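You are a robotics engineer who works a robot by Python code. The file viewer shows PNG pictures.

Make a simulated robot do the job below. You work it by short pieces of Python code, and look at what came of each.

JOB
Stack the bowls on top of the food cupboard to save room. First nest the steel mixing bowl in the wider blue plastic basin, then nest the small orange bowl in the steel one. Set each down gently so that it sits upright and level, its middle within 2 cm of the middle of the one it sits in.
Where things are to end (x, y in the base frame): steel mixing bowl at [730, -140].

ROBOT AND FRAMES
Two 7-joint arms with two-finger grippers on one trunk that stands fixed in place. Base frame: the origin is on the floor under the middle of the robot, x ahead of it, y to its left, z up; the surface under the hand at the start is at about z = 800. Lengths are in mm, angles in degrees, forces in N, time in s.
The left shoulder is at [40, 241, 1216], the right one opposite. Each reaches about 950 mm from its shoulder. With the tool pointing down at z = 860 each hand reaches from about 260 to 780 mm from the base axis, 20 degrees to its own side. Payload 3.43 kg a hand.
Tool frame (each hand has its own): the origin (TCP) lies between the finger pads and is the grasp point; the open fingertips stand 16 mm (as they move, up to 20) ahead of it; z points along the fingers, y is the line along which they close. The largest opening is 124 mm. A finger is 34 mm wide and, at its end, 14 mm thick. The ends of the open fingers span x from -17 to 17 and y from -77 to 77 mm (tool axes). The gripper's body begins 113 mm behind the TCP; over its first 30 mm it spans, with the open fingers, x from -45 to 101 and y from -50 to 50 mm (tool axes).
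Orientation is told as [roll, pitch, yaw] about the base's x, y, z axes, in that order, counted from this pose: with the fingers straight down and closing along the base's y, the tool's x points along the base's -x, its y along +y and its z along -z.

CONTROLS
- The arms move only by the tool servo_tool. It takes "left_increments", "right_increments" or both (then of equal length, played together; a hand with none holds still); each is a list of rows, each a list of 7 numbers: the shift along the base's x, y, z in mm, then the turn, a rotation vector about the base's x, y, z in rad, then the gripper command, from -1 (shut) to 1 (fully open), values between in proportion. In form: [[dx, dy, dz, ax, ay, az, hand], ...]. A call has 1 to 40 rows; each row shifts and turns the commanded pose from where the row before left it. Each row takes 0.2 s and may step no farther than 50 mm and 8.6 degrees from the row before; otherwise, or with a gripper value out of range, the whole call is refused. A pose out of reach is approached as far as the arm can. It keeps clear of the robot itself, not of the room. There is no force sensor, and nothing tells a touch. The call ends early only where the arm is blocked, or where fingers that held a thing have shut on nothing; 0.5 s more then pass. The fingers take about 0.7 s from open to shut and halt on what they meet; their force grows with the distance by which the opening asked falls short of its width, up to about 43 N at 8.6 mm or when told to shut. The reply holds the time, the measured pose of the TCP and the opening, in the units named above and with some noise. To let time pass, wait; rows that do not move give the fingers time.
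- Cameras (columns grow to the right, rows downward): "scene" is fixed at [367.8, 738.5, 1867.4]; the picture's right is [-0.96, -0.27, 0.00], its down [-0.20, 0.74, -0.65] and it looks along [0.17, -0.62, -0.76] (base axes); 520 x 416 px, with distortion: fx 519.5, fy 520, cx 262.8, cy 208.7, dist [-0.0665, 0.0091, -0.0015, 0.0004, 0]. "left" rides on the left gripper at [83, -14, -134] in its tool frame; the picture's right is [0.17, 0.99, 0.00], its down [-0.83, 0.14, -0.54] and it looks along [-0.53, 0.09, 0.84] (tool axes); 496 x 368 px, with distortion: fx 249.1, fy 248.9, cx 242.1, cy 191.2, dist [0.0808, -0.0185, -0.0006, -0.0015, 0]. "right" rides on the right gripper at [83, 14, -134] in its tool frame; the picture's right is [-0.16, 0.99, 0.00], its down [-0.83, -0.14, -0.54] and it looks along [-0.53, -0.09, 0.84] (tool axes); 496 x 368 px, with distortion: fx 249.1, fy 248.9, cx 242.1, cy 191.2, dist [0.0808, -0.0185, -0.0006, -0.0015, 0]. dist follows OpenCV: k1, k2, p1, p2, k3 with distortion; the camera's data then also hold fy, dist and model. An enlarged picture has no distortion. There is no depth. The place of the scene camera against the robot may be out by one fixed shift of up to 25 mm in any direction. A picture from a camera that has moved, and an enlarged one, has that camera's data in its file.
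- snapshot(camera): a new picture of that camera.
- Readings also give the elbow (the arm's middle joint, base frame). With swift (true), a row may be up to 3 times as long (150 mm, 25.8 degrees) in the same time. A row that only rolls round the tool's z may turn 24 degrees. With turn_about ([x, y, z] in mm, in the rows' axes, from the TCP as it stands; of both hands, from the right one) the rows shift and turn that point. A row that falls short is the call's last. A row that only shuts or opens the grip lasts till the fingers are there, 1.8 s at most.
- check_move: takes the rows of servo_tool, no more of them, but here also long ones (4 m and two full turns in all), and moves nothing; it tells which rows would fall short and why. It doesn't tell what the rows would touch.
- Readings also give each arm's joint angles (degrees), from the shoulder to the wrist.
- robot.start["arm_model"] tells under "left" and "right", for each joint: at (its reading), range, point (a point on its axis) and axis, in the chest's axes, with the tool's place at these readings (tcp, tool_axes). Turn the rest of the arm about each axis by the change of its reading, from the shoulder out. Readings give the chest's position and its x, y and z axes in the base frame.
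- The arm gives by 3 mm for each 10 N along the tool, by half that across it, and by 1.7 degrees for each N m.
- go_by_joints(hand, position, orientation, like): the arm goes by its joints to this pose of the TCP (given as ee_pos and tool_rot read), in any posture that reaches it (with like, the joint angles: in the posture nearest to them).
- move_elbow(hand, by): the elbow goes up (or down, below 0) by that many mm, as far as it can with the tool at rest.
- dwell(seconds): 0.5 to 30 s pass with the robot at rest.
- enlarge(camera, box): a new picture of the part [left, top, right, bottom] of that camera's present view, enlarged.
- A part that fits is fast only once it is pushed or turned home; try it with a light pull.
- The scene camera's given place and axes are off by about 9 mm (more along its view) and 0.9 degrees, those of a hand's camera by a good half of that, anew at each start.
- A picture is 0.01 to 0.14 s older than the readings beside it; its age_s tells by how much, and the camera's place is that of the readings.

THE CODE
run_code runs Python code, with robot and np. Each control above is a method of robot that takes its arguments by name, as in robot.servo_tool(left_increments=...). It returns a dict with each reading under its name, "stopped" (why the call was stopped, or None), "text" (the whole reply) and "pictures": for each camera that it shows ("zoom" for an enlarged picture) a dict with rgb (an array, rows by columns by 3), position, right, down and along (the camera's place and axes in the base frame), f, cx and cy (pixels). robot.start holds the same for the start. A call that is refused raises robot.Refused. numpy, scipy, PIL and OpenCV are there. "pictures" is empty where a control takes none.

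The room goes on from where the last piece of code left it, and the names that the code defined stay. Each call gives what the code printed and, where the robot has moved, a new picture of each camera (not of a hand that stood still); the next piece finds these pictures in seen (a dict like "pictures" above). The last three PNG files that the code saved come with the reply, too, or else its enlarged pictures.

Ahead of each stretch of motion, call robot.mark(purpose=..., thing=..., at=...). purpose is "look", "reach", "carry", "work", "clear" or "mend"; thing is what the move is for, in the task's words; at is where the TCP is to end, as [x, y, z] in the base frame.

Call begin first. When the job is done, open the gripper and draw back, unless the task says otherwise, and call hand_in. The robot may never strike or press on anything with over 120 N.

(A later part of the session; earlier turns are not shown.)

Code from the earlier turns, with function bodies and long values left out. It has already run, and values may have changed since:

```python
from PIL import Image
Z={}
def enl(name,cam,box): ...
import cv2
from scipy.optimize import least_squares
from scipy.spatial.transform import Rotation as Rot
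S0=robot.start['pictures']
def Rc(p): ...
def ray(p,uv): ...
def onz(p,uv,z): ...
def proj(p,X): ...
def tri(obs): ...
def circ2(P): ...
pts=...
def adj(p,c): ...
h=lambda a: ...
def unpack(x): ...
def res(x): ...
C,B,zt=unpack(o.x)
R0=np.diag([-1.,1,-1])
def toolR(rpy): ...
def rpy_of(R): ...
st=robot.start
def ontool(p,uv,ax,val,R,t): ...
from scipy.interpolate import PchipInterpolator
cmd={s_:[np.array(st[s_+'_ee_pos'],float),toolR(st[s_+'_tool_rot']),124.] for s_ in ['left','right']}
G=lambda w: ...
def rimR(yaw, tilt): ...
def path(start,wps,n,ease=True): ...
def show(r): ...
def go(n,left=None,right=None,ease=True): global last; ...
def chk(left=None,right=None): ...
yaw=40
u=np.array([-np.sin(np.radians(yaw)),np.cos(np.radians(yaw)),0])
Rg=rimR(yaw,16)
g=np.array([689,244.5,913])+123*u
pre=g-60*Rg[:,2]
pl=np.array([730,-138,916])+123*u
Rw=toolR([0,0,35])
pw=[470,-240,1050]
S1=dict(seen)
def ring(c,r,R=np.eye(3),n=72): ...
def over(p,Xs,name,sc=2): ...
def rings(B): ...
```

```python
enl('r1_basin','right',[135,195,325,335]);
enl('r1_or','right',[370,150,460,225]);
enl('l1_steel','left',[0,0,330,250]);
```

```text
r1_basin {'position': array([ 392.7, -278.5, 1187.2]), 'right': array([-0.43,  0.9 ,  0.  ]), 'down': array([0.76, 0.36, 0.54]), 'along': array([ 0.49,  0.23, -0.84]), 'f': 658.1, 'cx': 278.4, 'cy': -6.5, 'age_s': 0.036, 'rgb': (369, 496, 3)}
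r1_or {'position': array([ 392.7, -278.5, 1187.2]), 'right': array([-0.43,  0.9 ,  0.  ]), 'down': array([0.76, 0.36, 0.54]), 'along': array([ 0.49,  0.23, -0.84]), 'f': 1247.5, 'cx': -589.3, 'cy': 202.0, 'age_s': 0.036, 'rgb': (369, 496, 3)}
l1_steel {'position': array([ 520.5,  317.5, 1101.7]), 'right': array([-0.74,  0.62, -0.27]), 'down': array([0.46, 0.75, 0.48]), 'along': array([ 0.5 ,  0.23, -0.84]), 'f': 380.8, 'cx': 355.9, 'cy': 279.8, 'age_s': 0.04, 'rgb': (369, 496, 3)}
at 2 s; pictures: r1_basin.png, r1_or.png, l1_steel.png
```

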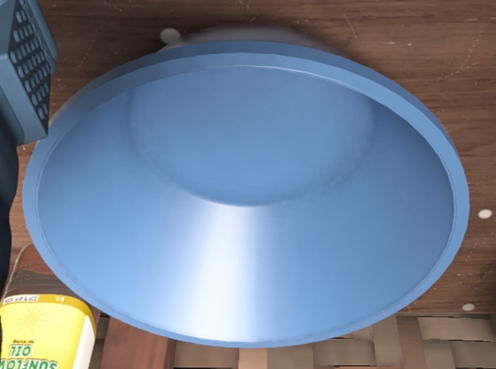

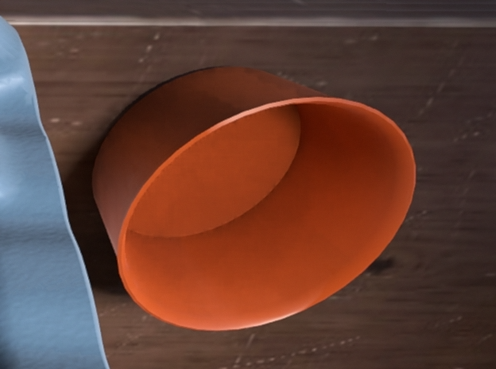

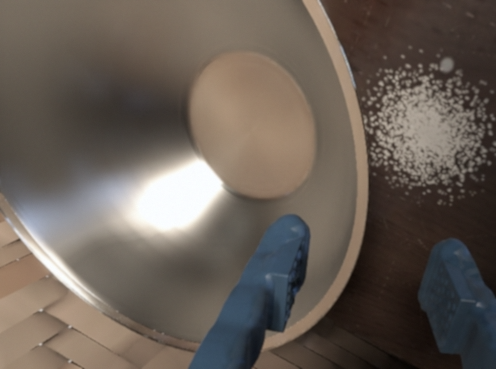

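```python
def adjc(p,c):  # error given in the camera's own axes
    q=dict(p);M=Rc(p).T;M2=M@Rot.from_rotvec(np.radians(c[3:6])).as_matrix()
    q['position']=p['position']+M@c[:3];q['right'],q['down'],q['along']=M2.T
    return q
obs=[('s_basin','bo',pts['s_basin'][:9]),('s_basin','bi',[(77,210),(448,190),(270,70),(340,320),(400,285),(435,240)]),
('r_basin','bo',pts['r_basin'][9:]+[(56,200)]),('r_basin','bi',[(69,200),(85,145),(120,102),(180,65),(255,54),(320,61),(380,86)]),
('r1_basin','bi',[(36,200),(52,150),(100,103),(160,77),(240,65),(320,76),(390,108),(440,160),(455,210)]),
('r1_basin','bo',[(22,200),(45,265),(110,317),(180,341),(250,348),(330,338),(400,309),(450,263),(470,205)]),
('s_steel','so',pts['s_steel']),('l_steel','so',pts['l_steel']),('r_steel','so',pts['r_steel']),
('l1_steel','so',[(320,0),(345,55),(362,120),(368,190),(360,250),(335,300),(290,340),(190,350),(140,334),(80,298),(30,250),(2,213)]),
('l_steel','sb',pts['l_steel_bot']),('s_steel','sb',pts['s_steel_bot']),('l1_steel','sb',[(188,110),(200,72),(240,50),(285,71),(316,130),(308,175),(268,199),(225,185),(197,150)]),
('s_or','oo',pts['s_or']),('r_or','oo',pts['r_or']),('r1_or','oo',[(118,260),(133,205),(180,148),(240,112),(310,97),(370,108),(405,136),(416,180),(398,232),(345,289),(280,320),(220,331),(160,321),(127,291)]),
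('s_or','ob',pts['s_or_bot']),('r_or','ob',pts['r_or_bot']),('r1_or','ob',[(301,125),(290,165),(255,207),(210,231),(170,238),(135,232)])]
spots=[[('right',S0,h((658,72))),('scene',S0,h((576.5,483))),('right',S1,h((660,333)))],
[('right',S0,h((764,326))),('left',S0,h((123,207)))],
[('left',S0,h((507,141))),('scene',S0,h((462,732))),('left',S1,h((606,93)))],
[('left',S0,h((610,329))),('scene',S0,h((327,822)))],
[('left',S0,h((379,66))),('scene',S1,h((496,662))),('right',S1,h((870,463)))],
[('right',S0,h((779,393))),('right',S1,h((643,551)))],
[('scene',S0,h((412.5,262))),('right',S1,h((173,470)))],
[('scene',S0,h((304,497))),('right',S1,h((631,624)))]]
def unp(x):
    C={'s':x[0:6],'r':x[6:12],'l':x[12:18]};b=x[18:23];s_=x[23:29];o_=x[29:35]
    return C,{'bo':b[:4],'bi':np.r_[b[:3],b[4]],'so':s_[:4],'sb':np.r_[s_[:2],s_[4:]],'oo':o_[:4],'ob':np.r_[o_[:2],o_[4:]]},x[35]
def res2(x):
    C,K,zt=unp(x);r=[]
    r+=list(C['s'][:3]/14)+list(C['s'][3:]/0.6)
    for k in 'rl': r+=list(C[k][:3]/3)+list(C[k][3:]/0.35)
    r.append((zt-800)/4)
    for nm,k,v in obs:
        b=K[k];P=onz(adjc(Z[nm],C[nm[0]]),v,b[2]);r+=list((np.hypot(P[:,0]-b[0],P[:,1]-b[1])-b[3])/1.2)
    for s_ in spots:
        P=np.array([onz(adjc(S[c],C[c[0]]),uv,zt)[0] for c,S,uv in s_]);r+=list(((P-P.mean(0))[:,:2]/1.).ravel())
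    for k in ('sb','ob'): r.append((K[k][2]-zt-3)/2)
    return np.array(r)
x0=np.r_[np.zeros(18),730,-140,900,146,138,690,245,925,130,803,55,475,68,848,45,803,38,800]
o=least_squares(res2,x0,loss='soft_l1');CC,K,zt=unp(o.x);print(CC,K,zt,o.cost,len(o.fun),sep='\n')
sd=np.sqrt(np.diag(np.linalg.inv(o.jac.T@o.jac)));print(unp(sd))
print(o.fun[-40:])
```

```text
{'s': array([ 5.82, -9.56, -1.57, -0.11,  0.63,  0.25]), 'r': array([ 1.87,  0.89, -4.28,  0.46,  0.17, -0.21]), 'l': array([-4.63, -2.79,  5.83, -0.16, -0.06,  0.23])}
{'bo': array([ 728.66, -137.35,  901.61,  145.27]), 'bi': array([ 728.66, -137.35,  901.61,  136.73]), 'so': array([688.54, 241.72, 926.43, 129.41]), 'sb': array([688.54, 241.72, 804.71,  56.3 ]), 'oo': array([469.29,  72.63, 847.45,  45.93]), 'ob': array([469.29,  72.63, 807.36,  33.71])}
802.7116764422656
172.1776322015496
239
({'s': array([5.95, 4.31, 3.09, 0.17, 0.25, 0.18]), 'r': array([1.45, 1.69, 2.9 , 0.13, 0.16, 0.16]), 'l': array([1.47, 1.71, 3.5 , 0.21, 0.2 , 0.23])}, {'bo': array([1.45, 0.89, 3.37, 0.64]), 'bi': array([1.45, 0.89, 3.37, 0.53]), 'so': array([1.84, 1.03, 3.25, 0.4 ]), 'sb': array([1.84, 1.03, 3.51, 0.4 ]), 'oo': array([1.41, 1.21, 3.3 , 0.24]), 'ob': array([1.41, 1.21, 3.46, 0.61])}, np.float64(3.3634483635767864))
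[ -0.53   0.09   0.76  -0.02  -0.22  -0.08  -0.1   -0.01   0.1    0.01
   0.21  -0.32   0.14  -0.09  -0.35   0.41  -0.26  -0.53   0.26   0.53
   0.56   0.52   0.54   0.06  -1.1   -0.58   0.85   0.4   -0.85  -0.4
   1.74   0.52  -1.74  -0.52 -14.04 -51.3   14.04  51.3   -0.5    0.82]
at 2 s; pictures: none, as the robot has not moved
```

```python
spots=spots[:-1]
o=least_squares(res2,x0,loss='soft_l1');CC,K,zt=unp(o.x);print(CC,K,zt,o.cost,len(o.fun),sep='\n')
def sph(p,c,r):
    d=c-p['position'];d/=np.linalg.norm(d);a=np.cross(d,[0,0,1.]);a/=np.linalg.norm(a);b=np.cross(d,a)
    return ring(c,r,np.c_[a,b,d],24)
ims=[]
for s_ in ('left','right'):
    R=toolR(st[s_+'_tool_rot']);t=np.array(st[s_+'_ee_pos'])
    for p in (S0[s_],adjc(S0[s_],CC[s_[0]])):
        X=[sph(p,t+R@[9.5,y,8.5],7.5) for y in (-69.5,69.5)]+[t+R@[x,y,-26.7] for x in (-11.7,11.7) for y in (-53.4,53.4)]
        over(p,X,'t.png',3);ims.append(np.array(Image.open('t.png'))[390:780,300:1250])
Image.fromarray(np.vstack(ims[:2])).save('a.png');Image.fromarray(np.vstack(ims[2:])).save('b.png')
import os;os.remove('t.png')
```

```text
{'s': array([ 5.1 , -7.67, -1.45, -0.02,  0.68,  0.31]), 'r': array([ 2.48, -0.59, -4.85,  0.26,  0.13, -0.19]), 'l': array([-4.59, -2.77,  5.81, -0.16, -0.05,  0.23])}
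{'bo': array([ 727.9 , -137.07,  902.72,  145.17]), 'bi': array([ 727.9 , -137.07,  902.72,  136.85]), 'so': array([688.28, 241.82, 926.68, 129.28]), 'sb': array([688.28, 241.82, 805.1 ,  56.24]), 'oo': array([469.03,  72.81, 847.73,  45.95]), 'ob': array([469.03,  72.81, 807.65,  33.74])}
802.6814549992815
42.956578422426134
235
at 2 s; pictures: a.png, b.png
```

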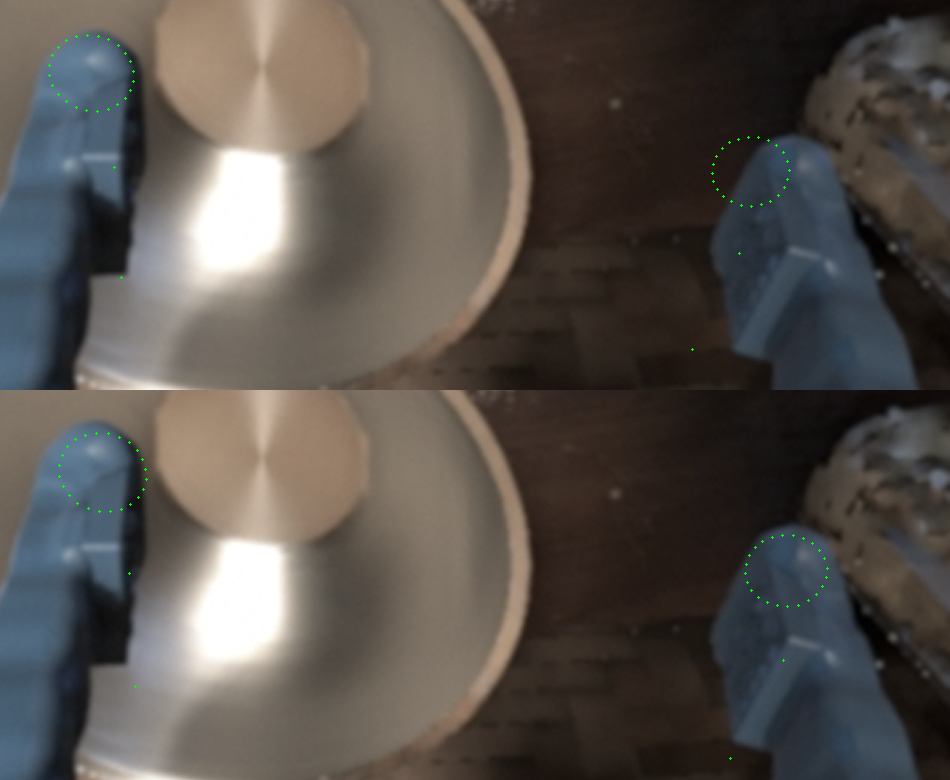

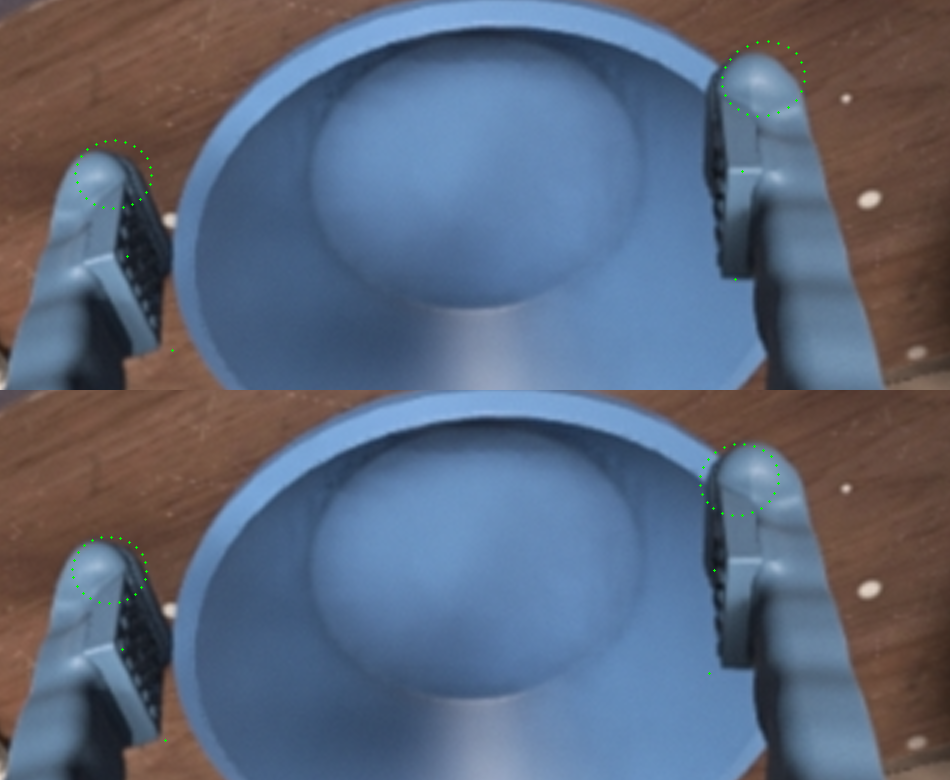

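```python
def res3(x):
    return np.r_[res2(x),(x[35]-799.5)/0.3]
o=least_squares(res3,o.x);CC,K,zt=unp(o.x);print(CC,K,zt,sep='\n')
g=np.array([690,243,911.5])+122.5*u
r=go(5,left=[(g,Rg,40)])
r=go(4,left=[(g,Rg,0)],ease=False)
```

```text
{'s': array([ 3.64, -7.05, -1.43, -0.09,  0.72,  0.35]), 'r': array([ 2.46, -1.4 , -2.4 ,  0.31,  0.16, -0.14]), 'l': array([-3.97, -2.94,  8.28, -0.12, -0.09,  0.31])}
{'bo': array([ 728.46, -136.83,  899.69,  145.41]), 'bi': array([ 728.46, -136.83,  899.69,  136.94]), 'so': array([689.13, 242.39, 923.99, 129.44]), 'sb': array([689.13, 242.39, 802.36,  56.23]), 'oo': array([469.43,  73.58, 844.92,  46.02]), 'ob': array([469.43,  73.58, 804.66,  33.84])}
799.5837006443726
stopped None t 3.8
left [613.4, 337.0, 911.5] [-16.1, 0.2, 39.9] 40.3 | cmd [611.26 336.84 911.5 ] [-16.   0.  40.] | j [70.5, 55.1, -72.0, 86.0, 111.8, -90.8, 95.3] elbow [264.3, 525.2, 1148.0]
right [470.1, -241.9, 1052.2] [-0.1, 0.1, 35.1] 124.1 | cmd [ 470. -240. 1050.] [ 0.  0. 35.] | j [99.4, 52.9, -88.4, 113.3, 139.0, -118.5, 65.9] elbow [282.5, -514.4, 1254.8]
stopped None t 5.8
left [612.4, 338.8, 911.6] [-16.1, 0.0, 40.0] 2.9 | cmd [611.26 336.84 911.5 ] [-16.   0.  40.] | j [70.5, 55.2, -72.0, 86.1, 111.8, -90.8, 95.3] elbow [262.5, 523.0, 1145.5]
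right [469.9, -242.0, 1052.2] [-0.1, 0.1, 35.1] 124.1 | cmd [ 470. -240. 1050.] [ 0.  0. 35.] | j [99.4, 52.9, -88.4, 113.3, 139.0, -118.5, 65.9] elbow [282.5, -514.4, 1254.8]
at 6 s; pictures: scene, left
```

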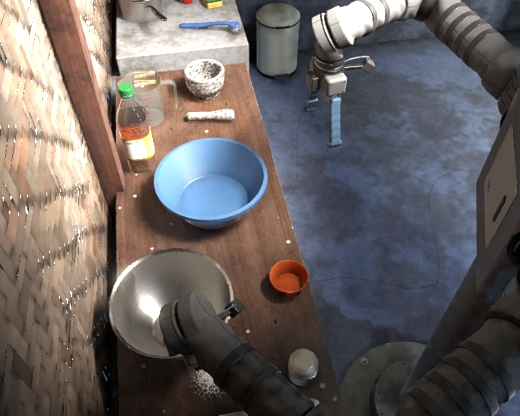

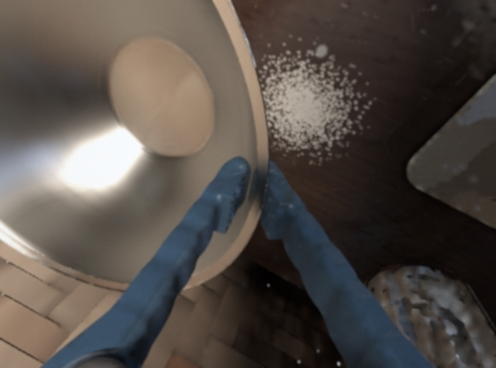

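```python
def krings(): return [ring(b[:3],b[3]) for b in K.values()]
S2=dict(seen)
p=enl('l2_f','left',[180,120,330,260]);
over(adjc(S2['left'],CC['l']),krings(),'a.png')
p=robot.enlarge(camera='scene',box=[95,235,245,375])['pictures']['zoom'];over(adjc(p,CC['s']),krings(),'b.png')
```

```text
l2_f {'position': array([ 534.2,  303.4, 1043.9]), 'right': array([-0.74,  0.62, -0.27]), 'down': array([0.45, 0.75, 0.48]), 'along': array([ 0.5 ,  0.23, -0.84]), 'f': 659.7, 'cx': 214.2, 'cy': 187.3, 'age_s': 0.041, 'rgb': (369, 496, 3)}
at 6 s; pictures: l2_f.png, a.png, b.png
```

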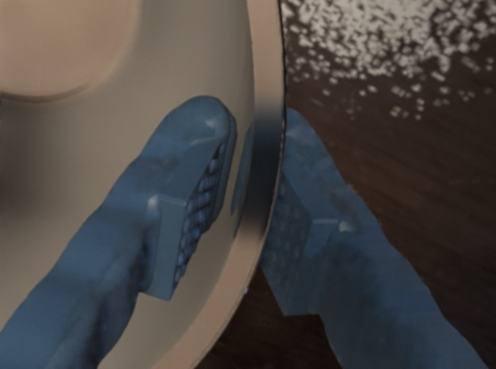

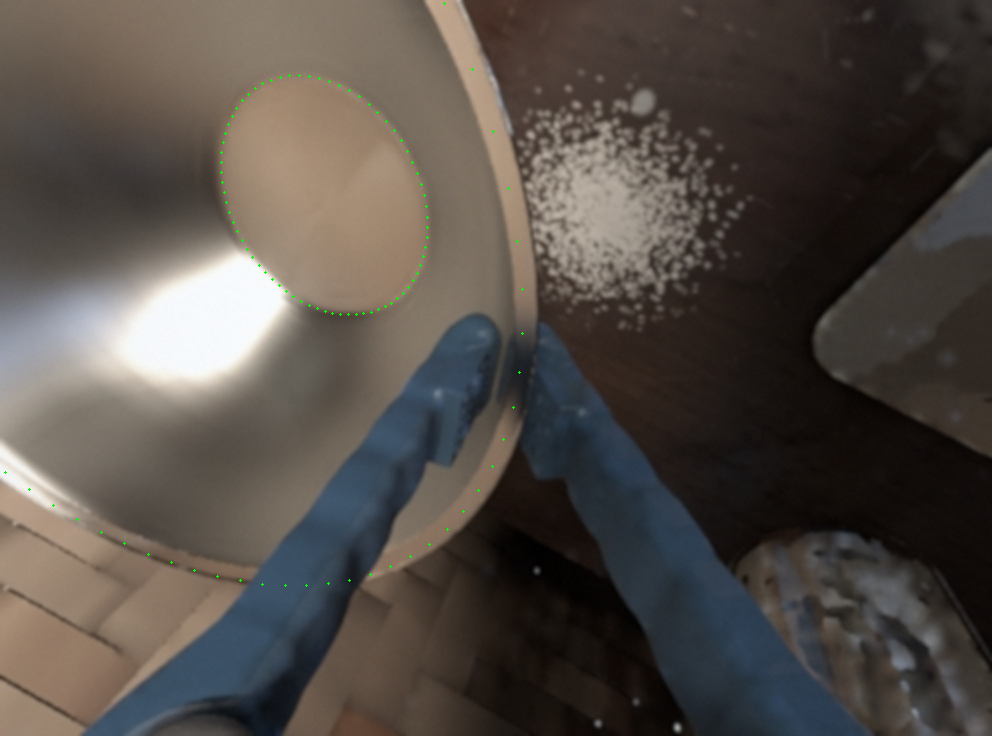

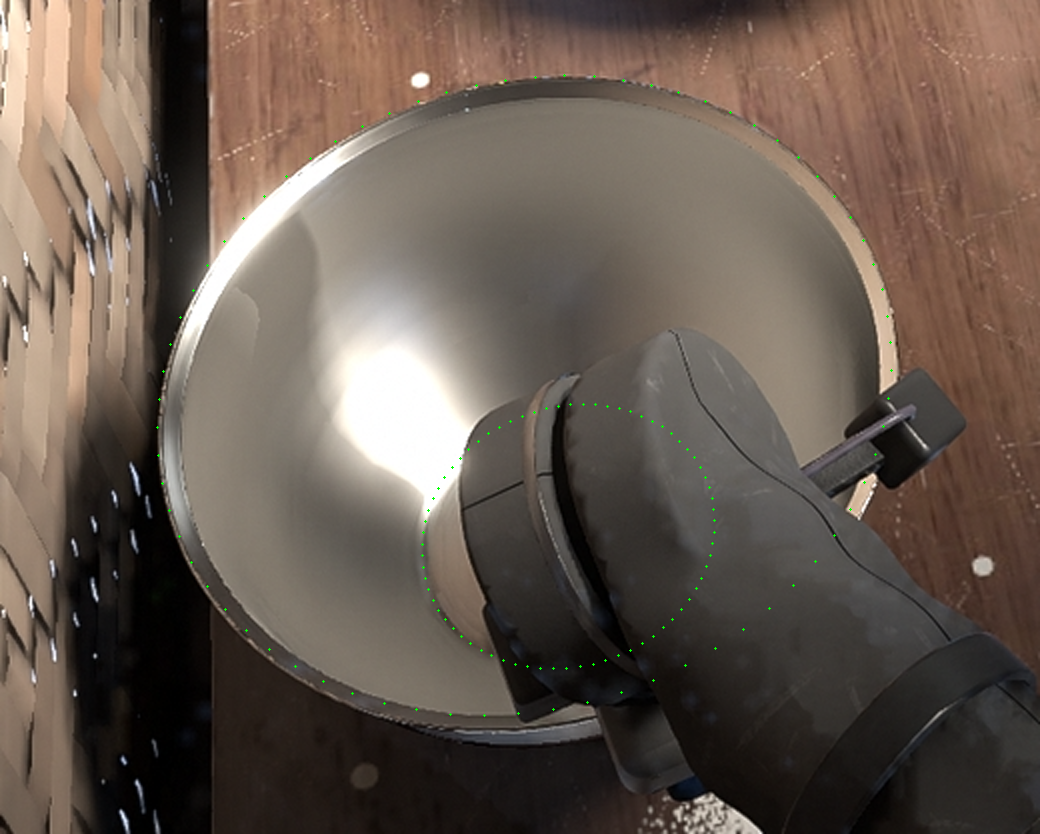

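```python
Rl=toolR(last['left_tool_rot']);tl=np.array(last['left_ee_pos'])
p=adjc(Z['l2_f'],CC['l'])
for a,b in [((186,203),(170,299)),((312,224),(283,316))]:
    for z in (-20,-24,-28): print(z,ontool(p,[a,b],2,z,Rl,tl).ravel())
print('inner pad edge',ontool(p,[(186,203),(205,168),(224,133),(229,120)],0,12,Rl,tl))
print('studs',ontool(p,[(197,205),(212,172),(224,145)],0,10,Rl,tl))
print('outer pad edge',ontool(p,[(312,224),(298,195),(284,168)],0,12,Rl,tl))
H=K['so'][2]-K['sb'][2]
def fitbowl(ob,c0,geo=None):
    geo=geo or {'o':(0,K['so'][3]),'i':(0,122.5),'b':(-H,K['sb'][3])}
    def f(x):
        R=Rot.from_rotvec([x[3],x[4],0]).as_matrix();r=[]
        for p,k,v in ob:
            P=ontool(p,v,2,geo[k][0],R,x[:3]);r+=list(np.hypot(P[:,0],P[:,1])-geo[k][1])
        return np.array(r)
    o=least_squares(f,np.r_[c0,0,0],loss='soft_l1');R=Rot.from_rotvec([o.x[3],o.x[4],0]).as_matrix()
    print('centre',o.x[:3],'normal',np.degrees(R[:2,2]),'tilt',np.degrees(np.arccos(R[2,2])).round(2),'rms',np.std(o.fun).round(2));return o.x[:3],R
pl_=adjc(S2['left'],CC['l'])
c,Rb=fitbowl([(pl_,'o',h([(462,0),(498,80),(526,180),(538,290),(523,420),(490,495),(440,547),(380,578),(230,582),(150,559),(60,518),(2,478)])),
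(pl_,'b',h([(221,165),(245,100),(300,74),(370,106),(420,180),(428,240),(405,293),(350,314),(290,296),(240,238)])),
(p,'i',[(248,10),(254,100),(251,170),(238,230),(210,295),(160,360)])],[689,243,924])
a=np.radians(np.linspace(110,150,9));
print((c+np.c_[122.5*np.cos(a),122.5*np.sin(a),0*a]@Rb.T-tl)@Rl)
print((c-tl)@Rl, Rb[:,2]@Rl)
```

```text
-20 [  9.43 -11.69 -20.   -15.39 -11.62 -20.  ]
-24 [ 12.12 -11.93 -24.   -11.76 -11.86 -24.  ]
-28 [ 14.81 -12.17 -28.    -8.12 -12.11 -28.  ]
-20 [  8.48  13.36 -20.   -16.33  13.07 -20.  ]
-24 [ 11.21  12.17 -24.   -12.66  11.89 -24.  ]
-28 [ 13.94  10.97 -28.    -8.99  10.7  -28.  ]
inner pad edge [[ 12.   -11.92 -23.83]
 [ 12.    -8.5  -10.33]
 [ 12.    -4.36   6.02]
 [ 12.    -3.07  12.85]]
studs [[ 10.    -9.62 -21.03]
 [ 10.    -6.74  -8.18]
 [ 10.    -4.04   4.14]]
outer pad edge [[ 12.    11.82 -25.16]
 [ 12.    10.2  -15.71]
 [ 12.     8.29  -5.83]]
centre [686.1  245.33 925.2 ] normal [-1.07  0.81] tilt 1.34 rms 0.64
[[-38.28  -6.85  -9.68]
 [-28.08  -3.72 -10.44]
 [-17.65  -1.47 -10.98]
 [ -7.06  -0.11 -11.28]
 [  3.62   0.36 -11.35]
 [ 14.3   -0.08 -11.17]
 [ 24.89  -1.41 -10.76]
 [ 35.32  -3.63 -10.12]
 [ 45.52  -6.73  -9.25]]
[   3.63 -118.08   19.93] [ 0.01 -0.26 -0.97]
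at 6 s; pictures: none, as the robot has not moved
```

```python
robot.mark(purpose='carry',thing='steel mixing bowl',at=[float(x) for x in np.array([730,-138,914])+122.5*u])
pin=g+13*Rg[:,2]
R1=rimR(40,25)
r=go(6,left=[(pin+[0,0,35]-13*R1[:,2],R1,0)])
S3=dict(seen)
p=enl('l3_f','left',[180,120,330,260]);
over(adjc(S3['left'],CC['l']),[],'a.png')
p=robot.enlarge(camera='scene',box=[95,225,245,365])['pictures']['zoom'];Z['s3']=p;over(adjc(p,CC['s']),[],'b.png')
```

```text
stopped None t 7.4
left [609.2, 337.9, 943.7] [-24.7, 0.0, 40.2] 6.3 | cmd [610.03 338.3  945.79] [-25.   0.  40.] | j [68.5, 60.5, -67.6, 91.1, 113.3, -83.7, 91.1] elbow [237.7, 544.8, 1150.8]
right [470.0, -242.0, 1052.1] [0.0, 0.1, 35.1] 124.1 | cmd [ 470. -240. 1050.] [ 0.  0. 35.] | j [99.4, 52.9, -88.4, 113.3, 139.0, -118.5, 65.9] elbow [282.5, -514.4, 1254.8]
l3_f {'position': array([ 518.3,  317.3, 1071.7]), 'right': array([-0.7 ,  0.57, -0.42]), 'down': array([0.41, 0.81, 0.43]), 'along': array([ 0.58,  0.13, -0.8 ]), 'f': 659.7, 'cx': 214.2, 'cy': 187.3, 'age_s': 0.02, 'rgb': (369, 496, 3)}
at 8 s; pictures: scene, left, l3_f.png, a.png, b.png
```

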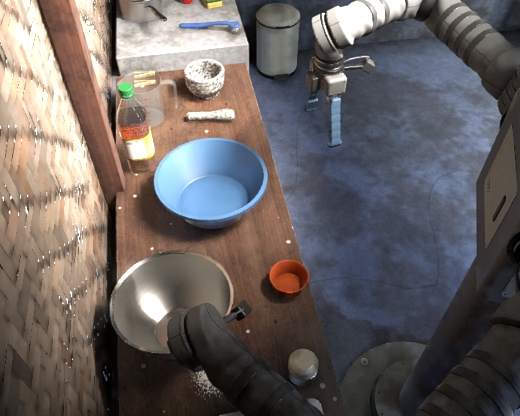

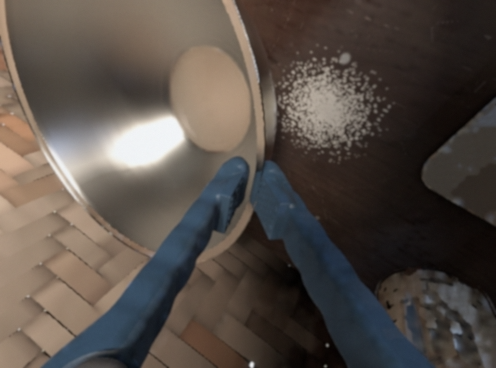

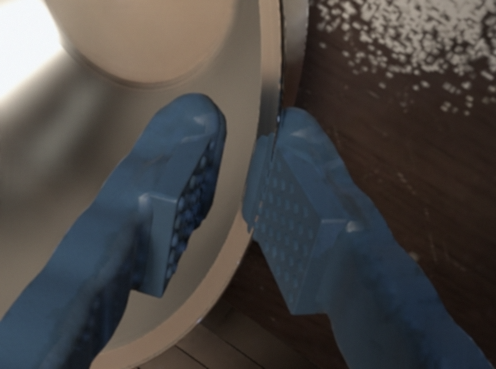

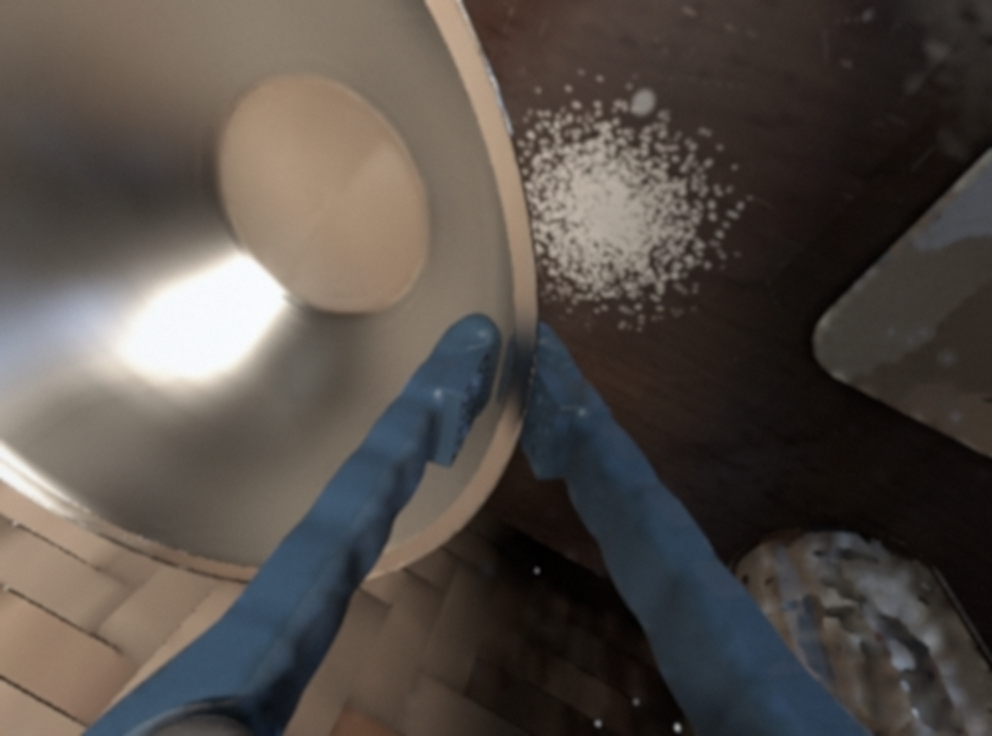

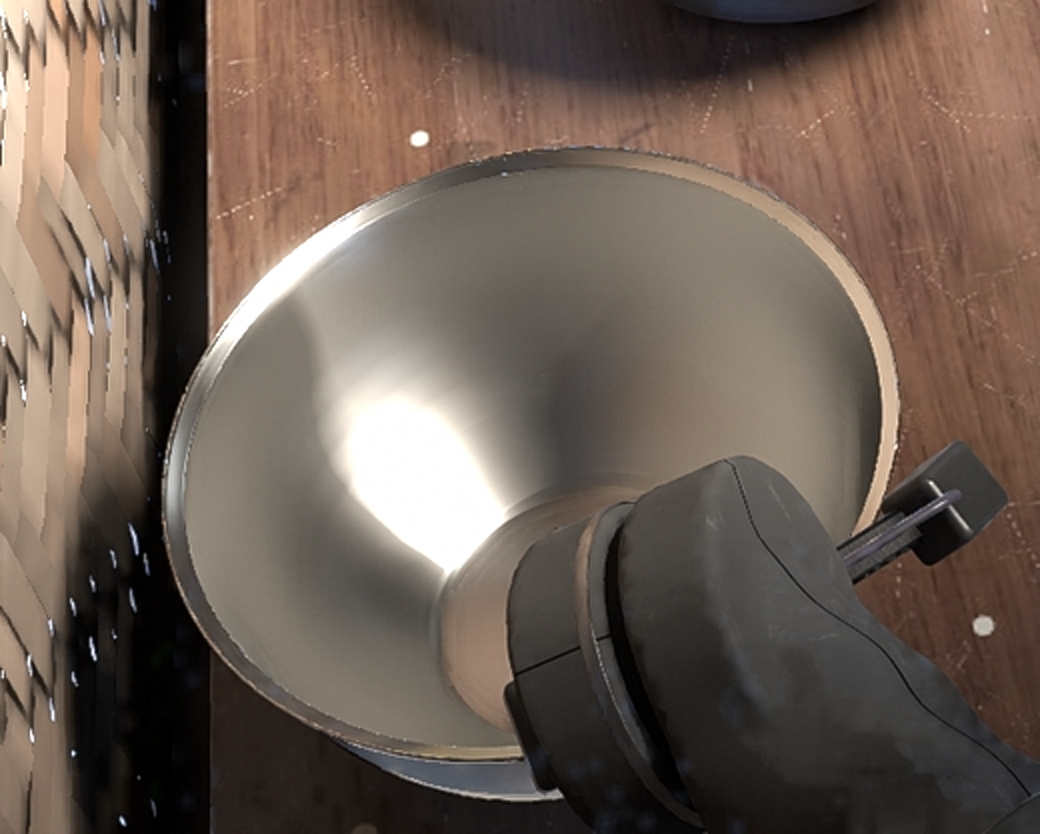

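```python
S3={c_:robot.snapshot(camera=c_)['pictures'][c_] for c_ in ('left','right','scene')}
over(adjc(S3['left'],CC['l']),[],'a.png')
enl('r3','right',[340,240,496,368]);
```

```text
r3 {'position': array([ 392.8, -278.3, 1187.2]), 'right': array([-0.43,  0.9 ,  0.  ]), 'down': array([0.76, 0.36, 0.54]), 'along': array([ 0.48,  0.23, -0.84]), 'f': 742.0, 'cx': -244.1, 'cy': -138.2, 'age_s': 0.049, 'rgb': (369, 496, 3)}
at 8 s; pictures: a.png, r3.png
```

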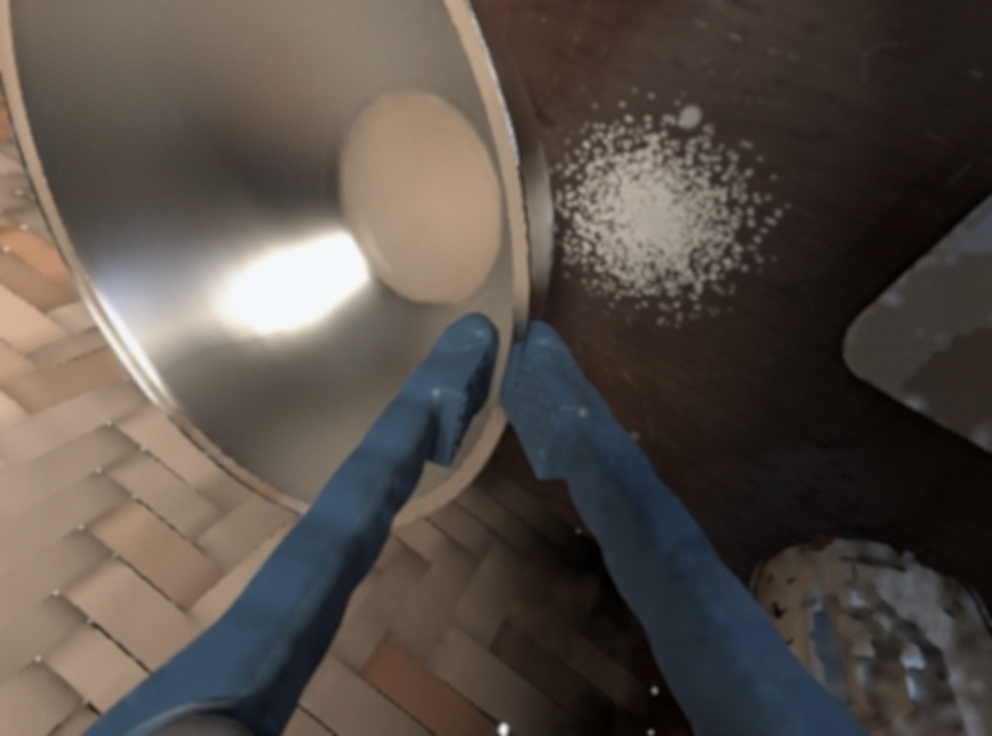

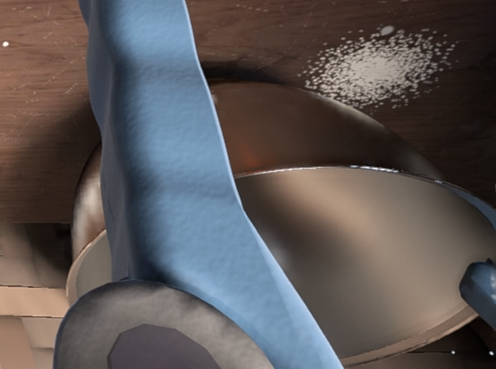

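```python
Rl=toolR(last['left_tool_rot']);tl=np.array(last['left_ee_pos'])
pl_=adjc(S3['left'],CC['l']);ps=adjc(Z['s3'],CC['s'])
ol=[(pl_,'o',h([(469,0),(497,70),(518,150),(529,250),(528,310),(500,445),(465,493),(410,523),(290,513),(230,474),(160,410),(90,315),(40,205),(3,80)])),
(pl_,'b',h([(340,180),(358,118),(410,91),(460,116),(495,175),(500,230),(480,283),(435,304),(385,285),(352,235)]))]
os_=[(ps,'o',h([(162,490),(185,390),(260,280),(380,197),(500,156),(600,146),(720,168),(830,242),(890,350),(901,420),(885,500),(190,605),(270,698),(400,754),(500,762)]))]
for ob in (ol,os_,ol+os_):
    c,Rb=fitbowl(ob,[689,243,935])
    low=(ring(c-(H+1.5)*Rb[:,2],57,Rb))[:,2].min()
    a=np.radians(np.linspace(120,140,5))
    print('low',low,(c-tl)@Rl, Rb[:,2]@Rl);print((c+np.c_[122.5*np.cos(a),122.5*np.sin(a),0*a]@Rb.T-tl)@Rl)
```

```text
centre [687.78 241.01 927.89] normal [ 3.26 -4.23] tilt 5.35 rms 1.1
low 799.9969513461965 [   2.52 -106.71   66.48] [ 0.   -0.5  -0.87]
[[-19.15  -2.39   6.04]
 [ -8.56  -1.13   5.37]
 [  2.12  -0.67   5.15]
 [ 12.79  -1.02   5.41]
 [ 23.39  -2.18   6.13]]
centre [685.2  243.43 928.28] normal [ 2.81 -3.59] tilt 4.56 rms 0.56
low 801.0092257662238 [   2.93 -103.68   64.66] [ 0.   -0.49 -0.87]
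[[-18.74   1.48   5.68]
 [ -8.15   2.74   5.  ]
 [  2.52   3.19   4.79]
 [ 13.2    2.83   5.02]
 [ 23.8    1.66   5.71]]
centre [687.17 241.84 927.85] normal [ 3.2  -4.03] tilt 5.15 rms 1.37
low 800.1051404799339 [   2.45 -105.76   66.09] [ 0.   -0.5  -0.87]
[[-19.23  -1.22   6.03]
 [ -8.64   0.04   5.34]
 [  2.04   0.49   5.12]
 [ 12.71   0.13   5.36]
 [ 23.31  -1.04   6.06]]
at 8 s; pictures: none, as the robot has not moved
```

```python
print(last['text'])
print([repr(x[6]) for x in path([g,Rg,40],[(g,Rg,0)],4,False)])
print(path([g,Rg,0],[(pin+[0,0,35]-13*R1[:,2],R1,0)],6))
enl('l3_z','left',[215,145,300,225]);
```

```text
t: 7.4
left_ee_pos: [609.2, 337.9, 943.7]
left_tool_rot: [-24.7, 0.0, 40.2]
left_grip_width: 6.3
left_joint angles: [68.5, 60.5, -67.6, 91.1, 113.3, -83.7, 91.1]
left_elbow: [237.7, 544.8, 1150.8]
right_ee_pos: [470.0, -242.0, 1052.1]
right_tool_rot: [0.0, 0.1, 35.1]
right_grip_width: 124.1
right_joint angles: [99.4, 52.9, -88.4, 113.3, 139.0, -118.5, 65.9]
right_elbow: [282.5, -514.4, 1254.8]
left joints allow a turn about the tool's z of: [270.0, -80.0]
chest position: [0.1, 0.2, 1215.9]
chest axes: [[1.0, 0.0, 0.0], [0.0, 1.0, -0.0001], [0.0, 0.0001, 1.0]]
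['-0.5161290322580645', '-0.6774193548387097', '-0.8387096774193549', '-1.0']
[[-0.0822743064588849, 0.09805070030051866, 2.296699653361088, -0.00806058022423322, -0.006763629893228974, -7.52609796791576e-18, -1.0], [-0.22477758540298964, 0.26787949493865426, 6.274700142708525, -0.022021914711090093, -0.01847858051189322, -2.0561682031086743e-17, -1.0], [-0.30705189186176085, 0.3659301952391729, 8.5713997960695, -0.030082494935323327, -0.0252422104051222, -2.8196207183131183e-17, -1.0], [-0.30705189186187454, 0.36593019523922976, 8.571399796069613, -0.0300824949353233, -0.025242210405122187, -2.80877799990025e-17, -1.0], [-0.22477758540298964, 0.26787949493865426, 6.274700142708525, -0.022021914711090124, -0.018478580511893238, -2.0561682031086762e-17, -1.0], [-0.0822743064588849, 0.09805070030051866, 2.296699653361088, -0.00806058022423325, -0.006763629893228991, -7.526097967915766e-18, -1.0]]
l3_z {'position': array([ 518.2,  317.4, 1071.7]), 'right': array([-0.71,  0.57, -0.42]), 'down': array([0.41, 0.81, 0.43]), 'along': array([ 0.58,  0.13, -0.8 ]), 'f': 1150.4, 'cx': 177.1, 'cy': 212.8, 'age_s': 0.02, 'rgb': (369, 496, 3)}
at 8 s; pictures: l3_z.png
```

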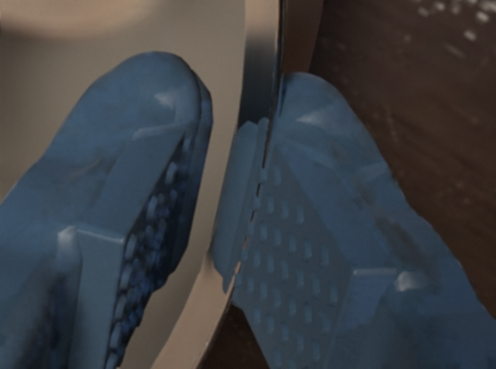

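```python
def U(a): return np.array([-np.sin(np.radians(a)),np.cos(np.radians(a)),0])
def gripR(psi,tilt,pitch):
    return (Rot.from_euler('z',psi,degrees=True)*Rot.from_euler('x',-tilt,degrees=True)*Rot.from_euler('y',-pitch,degrees=True)).as_matrix()@R0
cb=np.array([680.5,250.5,917.]);cp=np.array([729,-137,920.])
sh={'left':np.array([40,241,1216]),'right':np.array([40,-241,1216])}
for psi in (10,15,20):
  for pL,pR in ((15,20),(20,25)):
    RL,RR=gripR(psi,12,pL),gripR(psi,-12,pR);up=np.array([0,0,125])
    L=[(c_+121*U(psi),RL,0) for c_ in (cb,cb+up,cp+up,cp)];Rr_=[(c_-121*U(psi),RR,0) for c_ in (cb,cb+up,cp+up,cp)]
    print(psi,pL,pR,[int(np.linalg.norm(w[0]-245*w[1][:,2]-sh['left'])) for w in L],[int(np.linalg.norm(w[0]-245*w[1][:,2]-sh['right'])) for w in Rr_]);chk(left=L,right=Rr_)
```

```text
10 15 20 [577, 575, 639, 639] [668, 666, 642, 644]
every row is in reach
10 20 25 [557, 555, 622, 623] [651, 647, 622, 626]
every row is in reach
15 15 20 [561, 560, 630, 630] [680, 678, 658, 660]
every row is in reach
15 20 25 [542, 539, 614, 616] [662, 659, 639, 642]
every row is in reach
20 15 20 [547, 546, 622, 622] [694, 692, 675, 676]
every row is in reach
20 20 25 [528, 525, 608, 609] [675, 672, 656, 659]
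every row is in reach
at 8 s; pictures: scene
```

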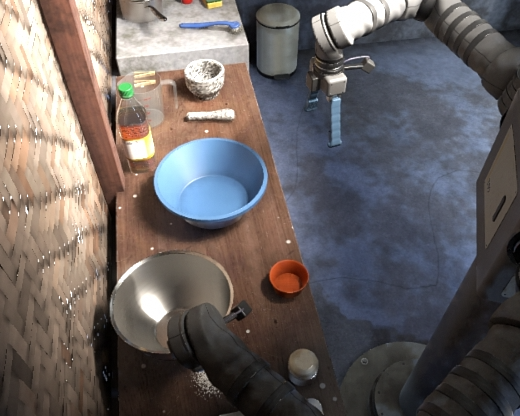

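```python
psi=10;RL,RR=gripR(psi,12,10),gripR(psi,-12,20)
def grips(c,depth=21,rad=119):
    c=np.array(c,float)-[0,0,depth]
    return c+rad*U(psi)-13*RL[:,2], c-rad*U(psi)-13*RR[:,2]
gl,gr=grips([680.5,250.5,924])
robot.mark(purpose='mend',thing='steel mixing bowl',at=[float(x) for x in gl])
R2=rimR(40,19)
pin2=pin+[0,0,35-16.5]+9*u
low=[pin2-13*R2[:,2],R2,0.]
rowsL=path(cmd['left'],[low],5)+[[0,0,0,0,0,0,G(40)]]*5
preR=[gr-55*RR[:,2],RR,44.]
rowsR=path(cmd['right'],[preR],15)
c0=np.array([680.5,250.5,0])
mid=[c0+124*U(25)+[0,0,926],gripR(25,15.5,5),40.]
endL=[gl-6*RL[:,2],RL,40.]
rowsL+=path([low[0],R2,40.],[mid,endL],5)
print(max(np.linalg.norm(x[:3]) for x in rowsR),robot.check_move(left_increments=rowsL,right_increments=rowsR)['text'])
last=robot.servo_tool(left_increments=rowsL,right_increments=rowsR)
cmd['left']=endL;cmd['right']=preR;show(last)
```

```text
44.143517503100426 every row is in reach
Traceback (most recent call last):
  File "code24", line 19, in <module>
    last=robot.servo_tool(left_increments=rowsL,right_increments=rowsR)
Refused: row 13 steps farther than a row can; nothing moved
at 8 s; pictures: scene
```

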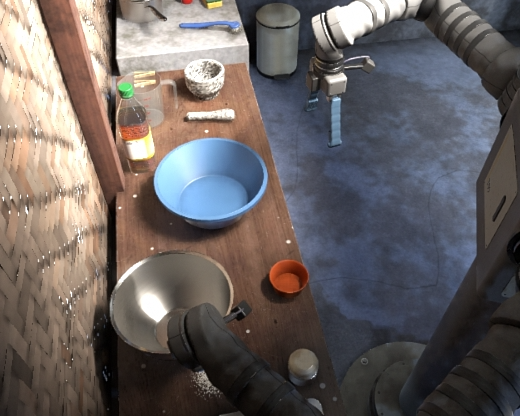

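```python
rowsL=path(cmd['left'],[low],5)+[[0,0,0,0,0,0,-1]]+[[0,0,0,0,0,0,G(40)]]*3+path([low[0],R2,40.],[mid,endL],7)
rowsR=path(cmd['right'],[preR],16)
last=robot.servo_tool(left_increments=rowsL,right_increments=rowsR)
cmd['left']=endL;cmd['right']=preR;show(last)
def snap(): return {c_:adjc(robot.snapshot(camera=c_)['pictures'][c_],CC[c_[0]]) for c_ in ('left','right','scene')}
def brings(c,R=np.eye(3)): return [ring(c,K['so'][3],R),ring(c-H*R[:,2],K['sb'][3],R,36)]
S4=snap();cE=np.array([680.5,250.5,924])
over(S4['left'],brings(cE),'a.png');over(S4['right'],brings(cE),'b.png');over(S4['scene'],brings(cE),'c.png')
```

```text
stopped None t 11.3
left [655.9, 372.0, 921.2] [-12.1, -9.7, 12.1] 39.8 | cmd [655.91 370.95 921.3 ] [-12.18  -9.78  12.1 ] | j [70.8, 50.7, -67.7, 74.7, 109.9, -94.5, 60.4] elbow [283.9, 504.7, 1142.3]
right [680.8, 113.2, 966.6] [12.9, -19.4, 5.6] 43.7 | cmd [680.57 116.19 965.5 ] [ 12.75 -19.54   5.67] | j [83.9, 0.6, -83.1, 59.3, 98.1, -83.8, 75.6] elbow [406.7, -215.7, 1180.0]
at 11 s; pictures: scene, right, left, a.png, b.png, c.png
```

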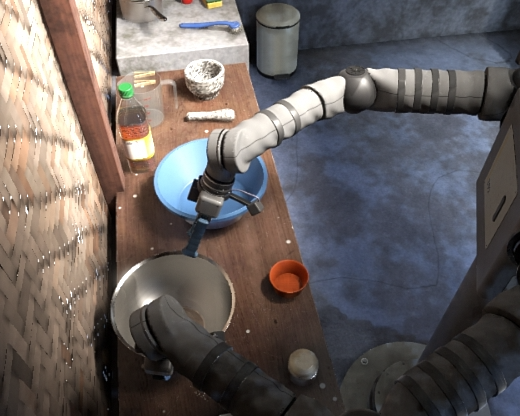

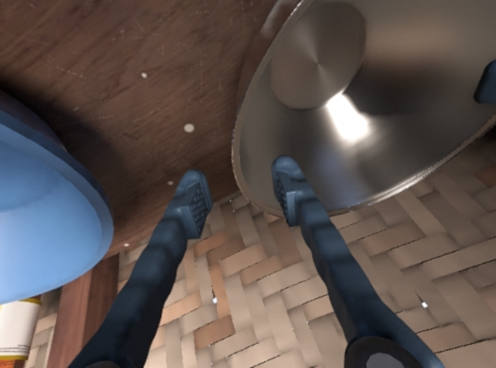

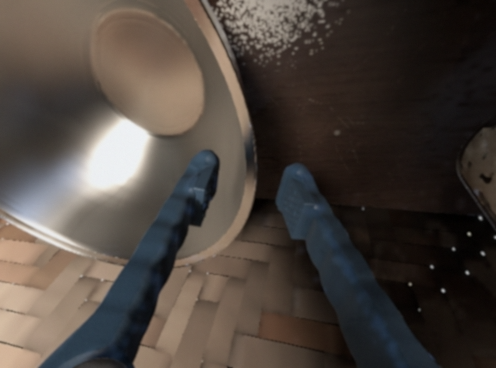

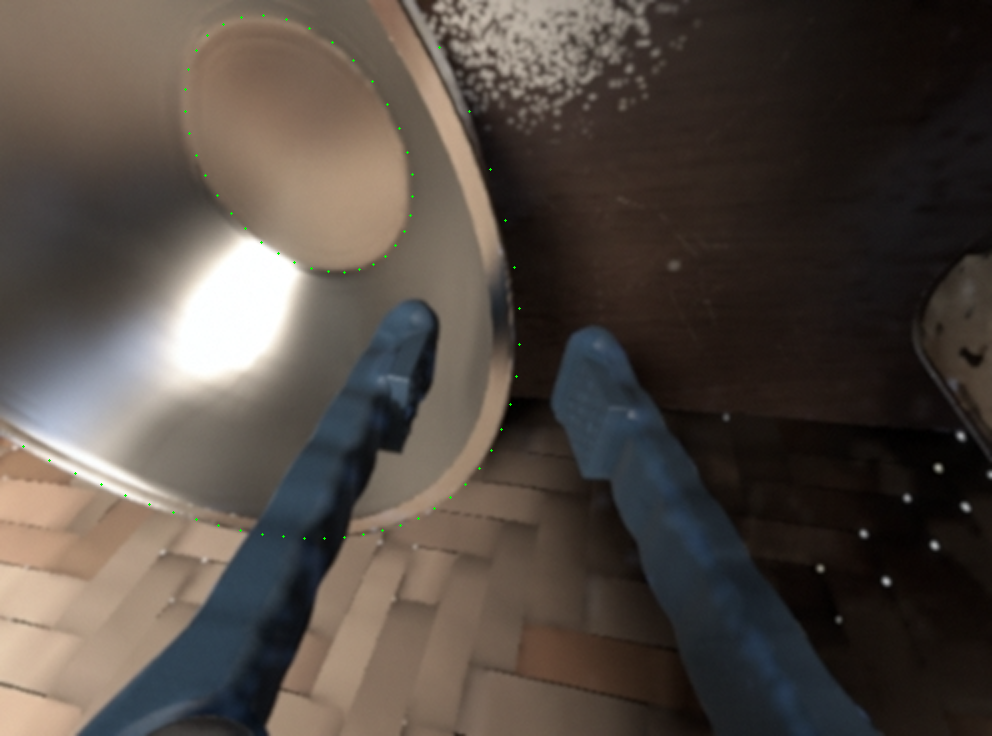

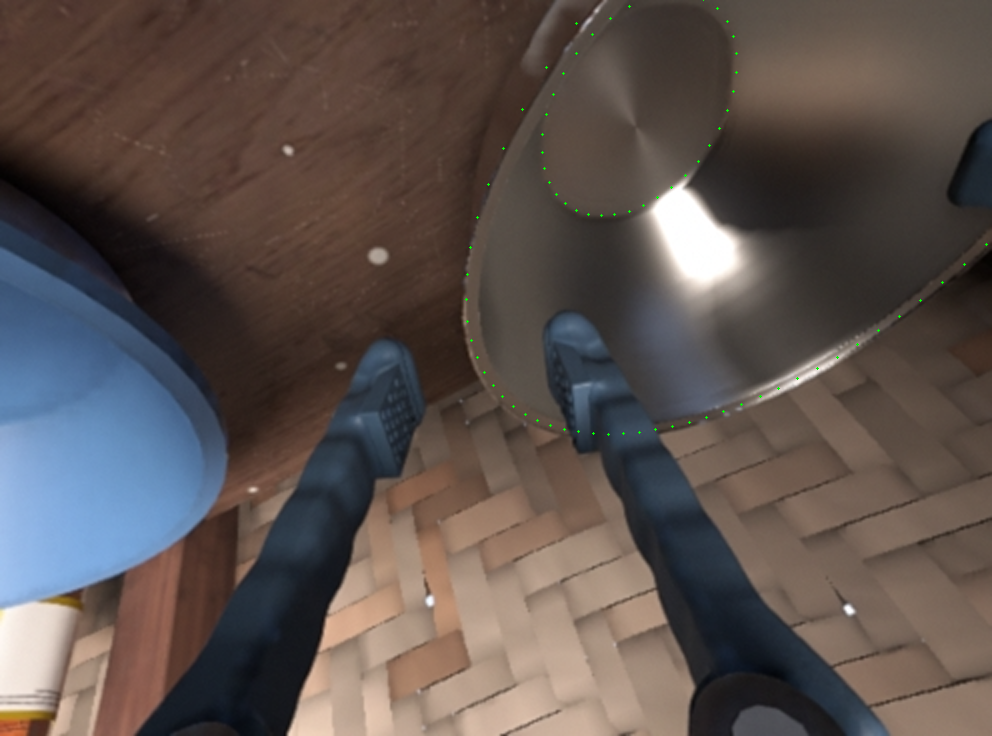

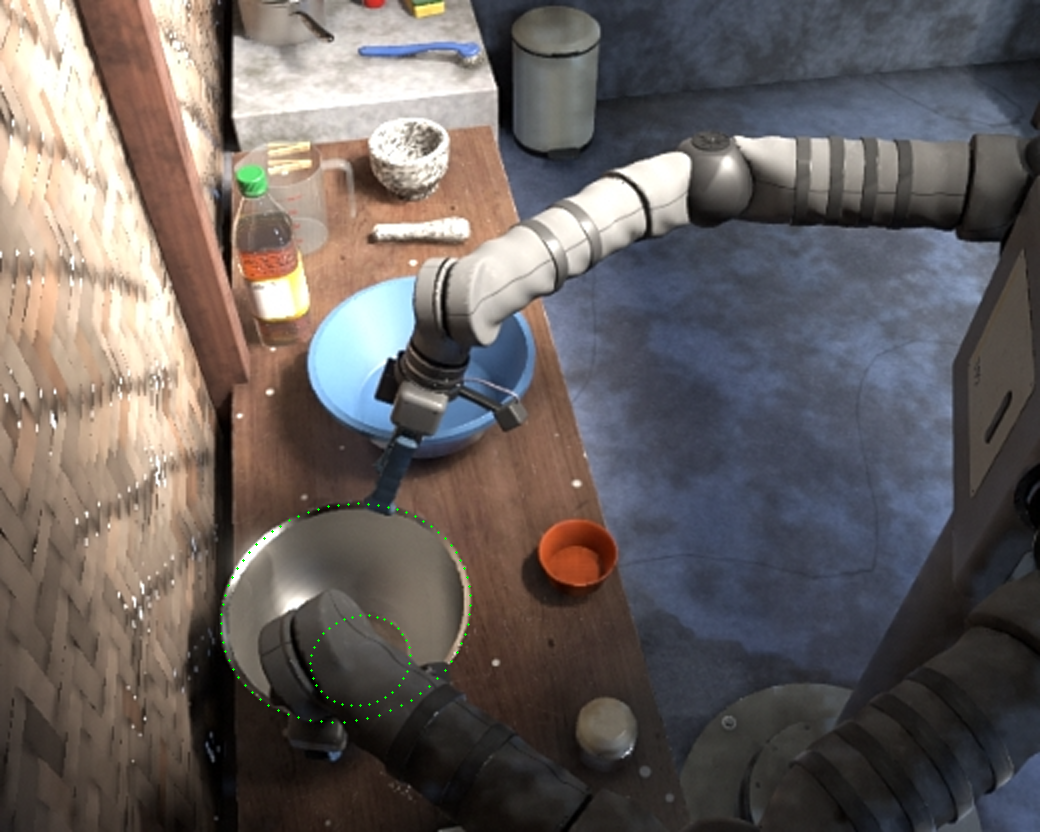

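```python
cmd['right'][0]=cmd['right'][0]+[0.1,-2.5,1.3];cmd['left'][0]=cmd['left'][0]+[0,0.6,0]
gl,gr=grips([681,250,924],depth=21.5,rad=118.5)
robot.mark(purpose='reach',thing='steel mixing bowl',at=[float(x) for x in gr])
rowsL=path(cmd['left'],[(gl,RL,32.)],5)+[[0,0,0,0,0,0,-1]]*2
rowsR=path(cmd['right'],[(gr,RR,32.)],5)+[[0,0,0,0,0,0,-1]]*2
last=robot.servo_tool(left_increments=rowsL,right_increments=rowsR)
cmd['left']=[gl,RL,0.];cmd['right']=[gr,RR,0.];show(last);g5=last
S5=snap();cE=np.array([681,250,924])
over(S5['left'],brings(cE),'a.png');over(S5['right'],brings(cE),'b.png')
def zz(name):
    a=robot.enlarge(camera='left',box=[215,145,300,225])['pictures']['zoom']['rgb'];b=robot.enlarge(camera='right',box=[195,145,280,225])['pictures']['zoom']['rgb']
    Z[name]=np.hstack([a,b]);Image.fromarray(Z[name]).save(name+'.png')
zz('z5')
```

```text
stopped None t 13.6
left [657.4, 370.2, 914.8] [-12.0, -9.7, 12.7] 4.8 | cmd [657.74 368.93 915.02] [-12.18  -9.78  12.1 ] | j [70.3, 50.1, -67.8, 74.2, 108.9, -93.8, 60.8] elbow [286.0, 504.1, 1140.5]
right [697.6, 129.9, 912.3] [12.4, -19.3, 5.1] 14.1 | cmd [697.64 130.03 914.45] [ 12.75 -19.54   5.67] | j [79.6, -5.5, -83.4, 47.4, 93.7, -78.4, 68.6] elbow [396.6, -174.5, 1157.6]
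at 14 s; pictures: scene, right, left, a.png, b.png, z5.png
```

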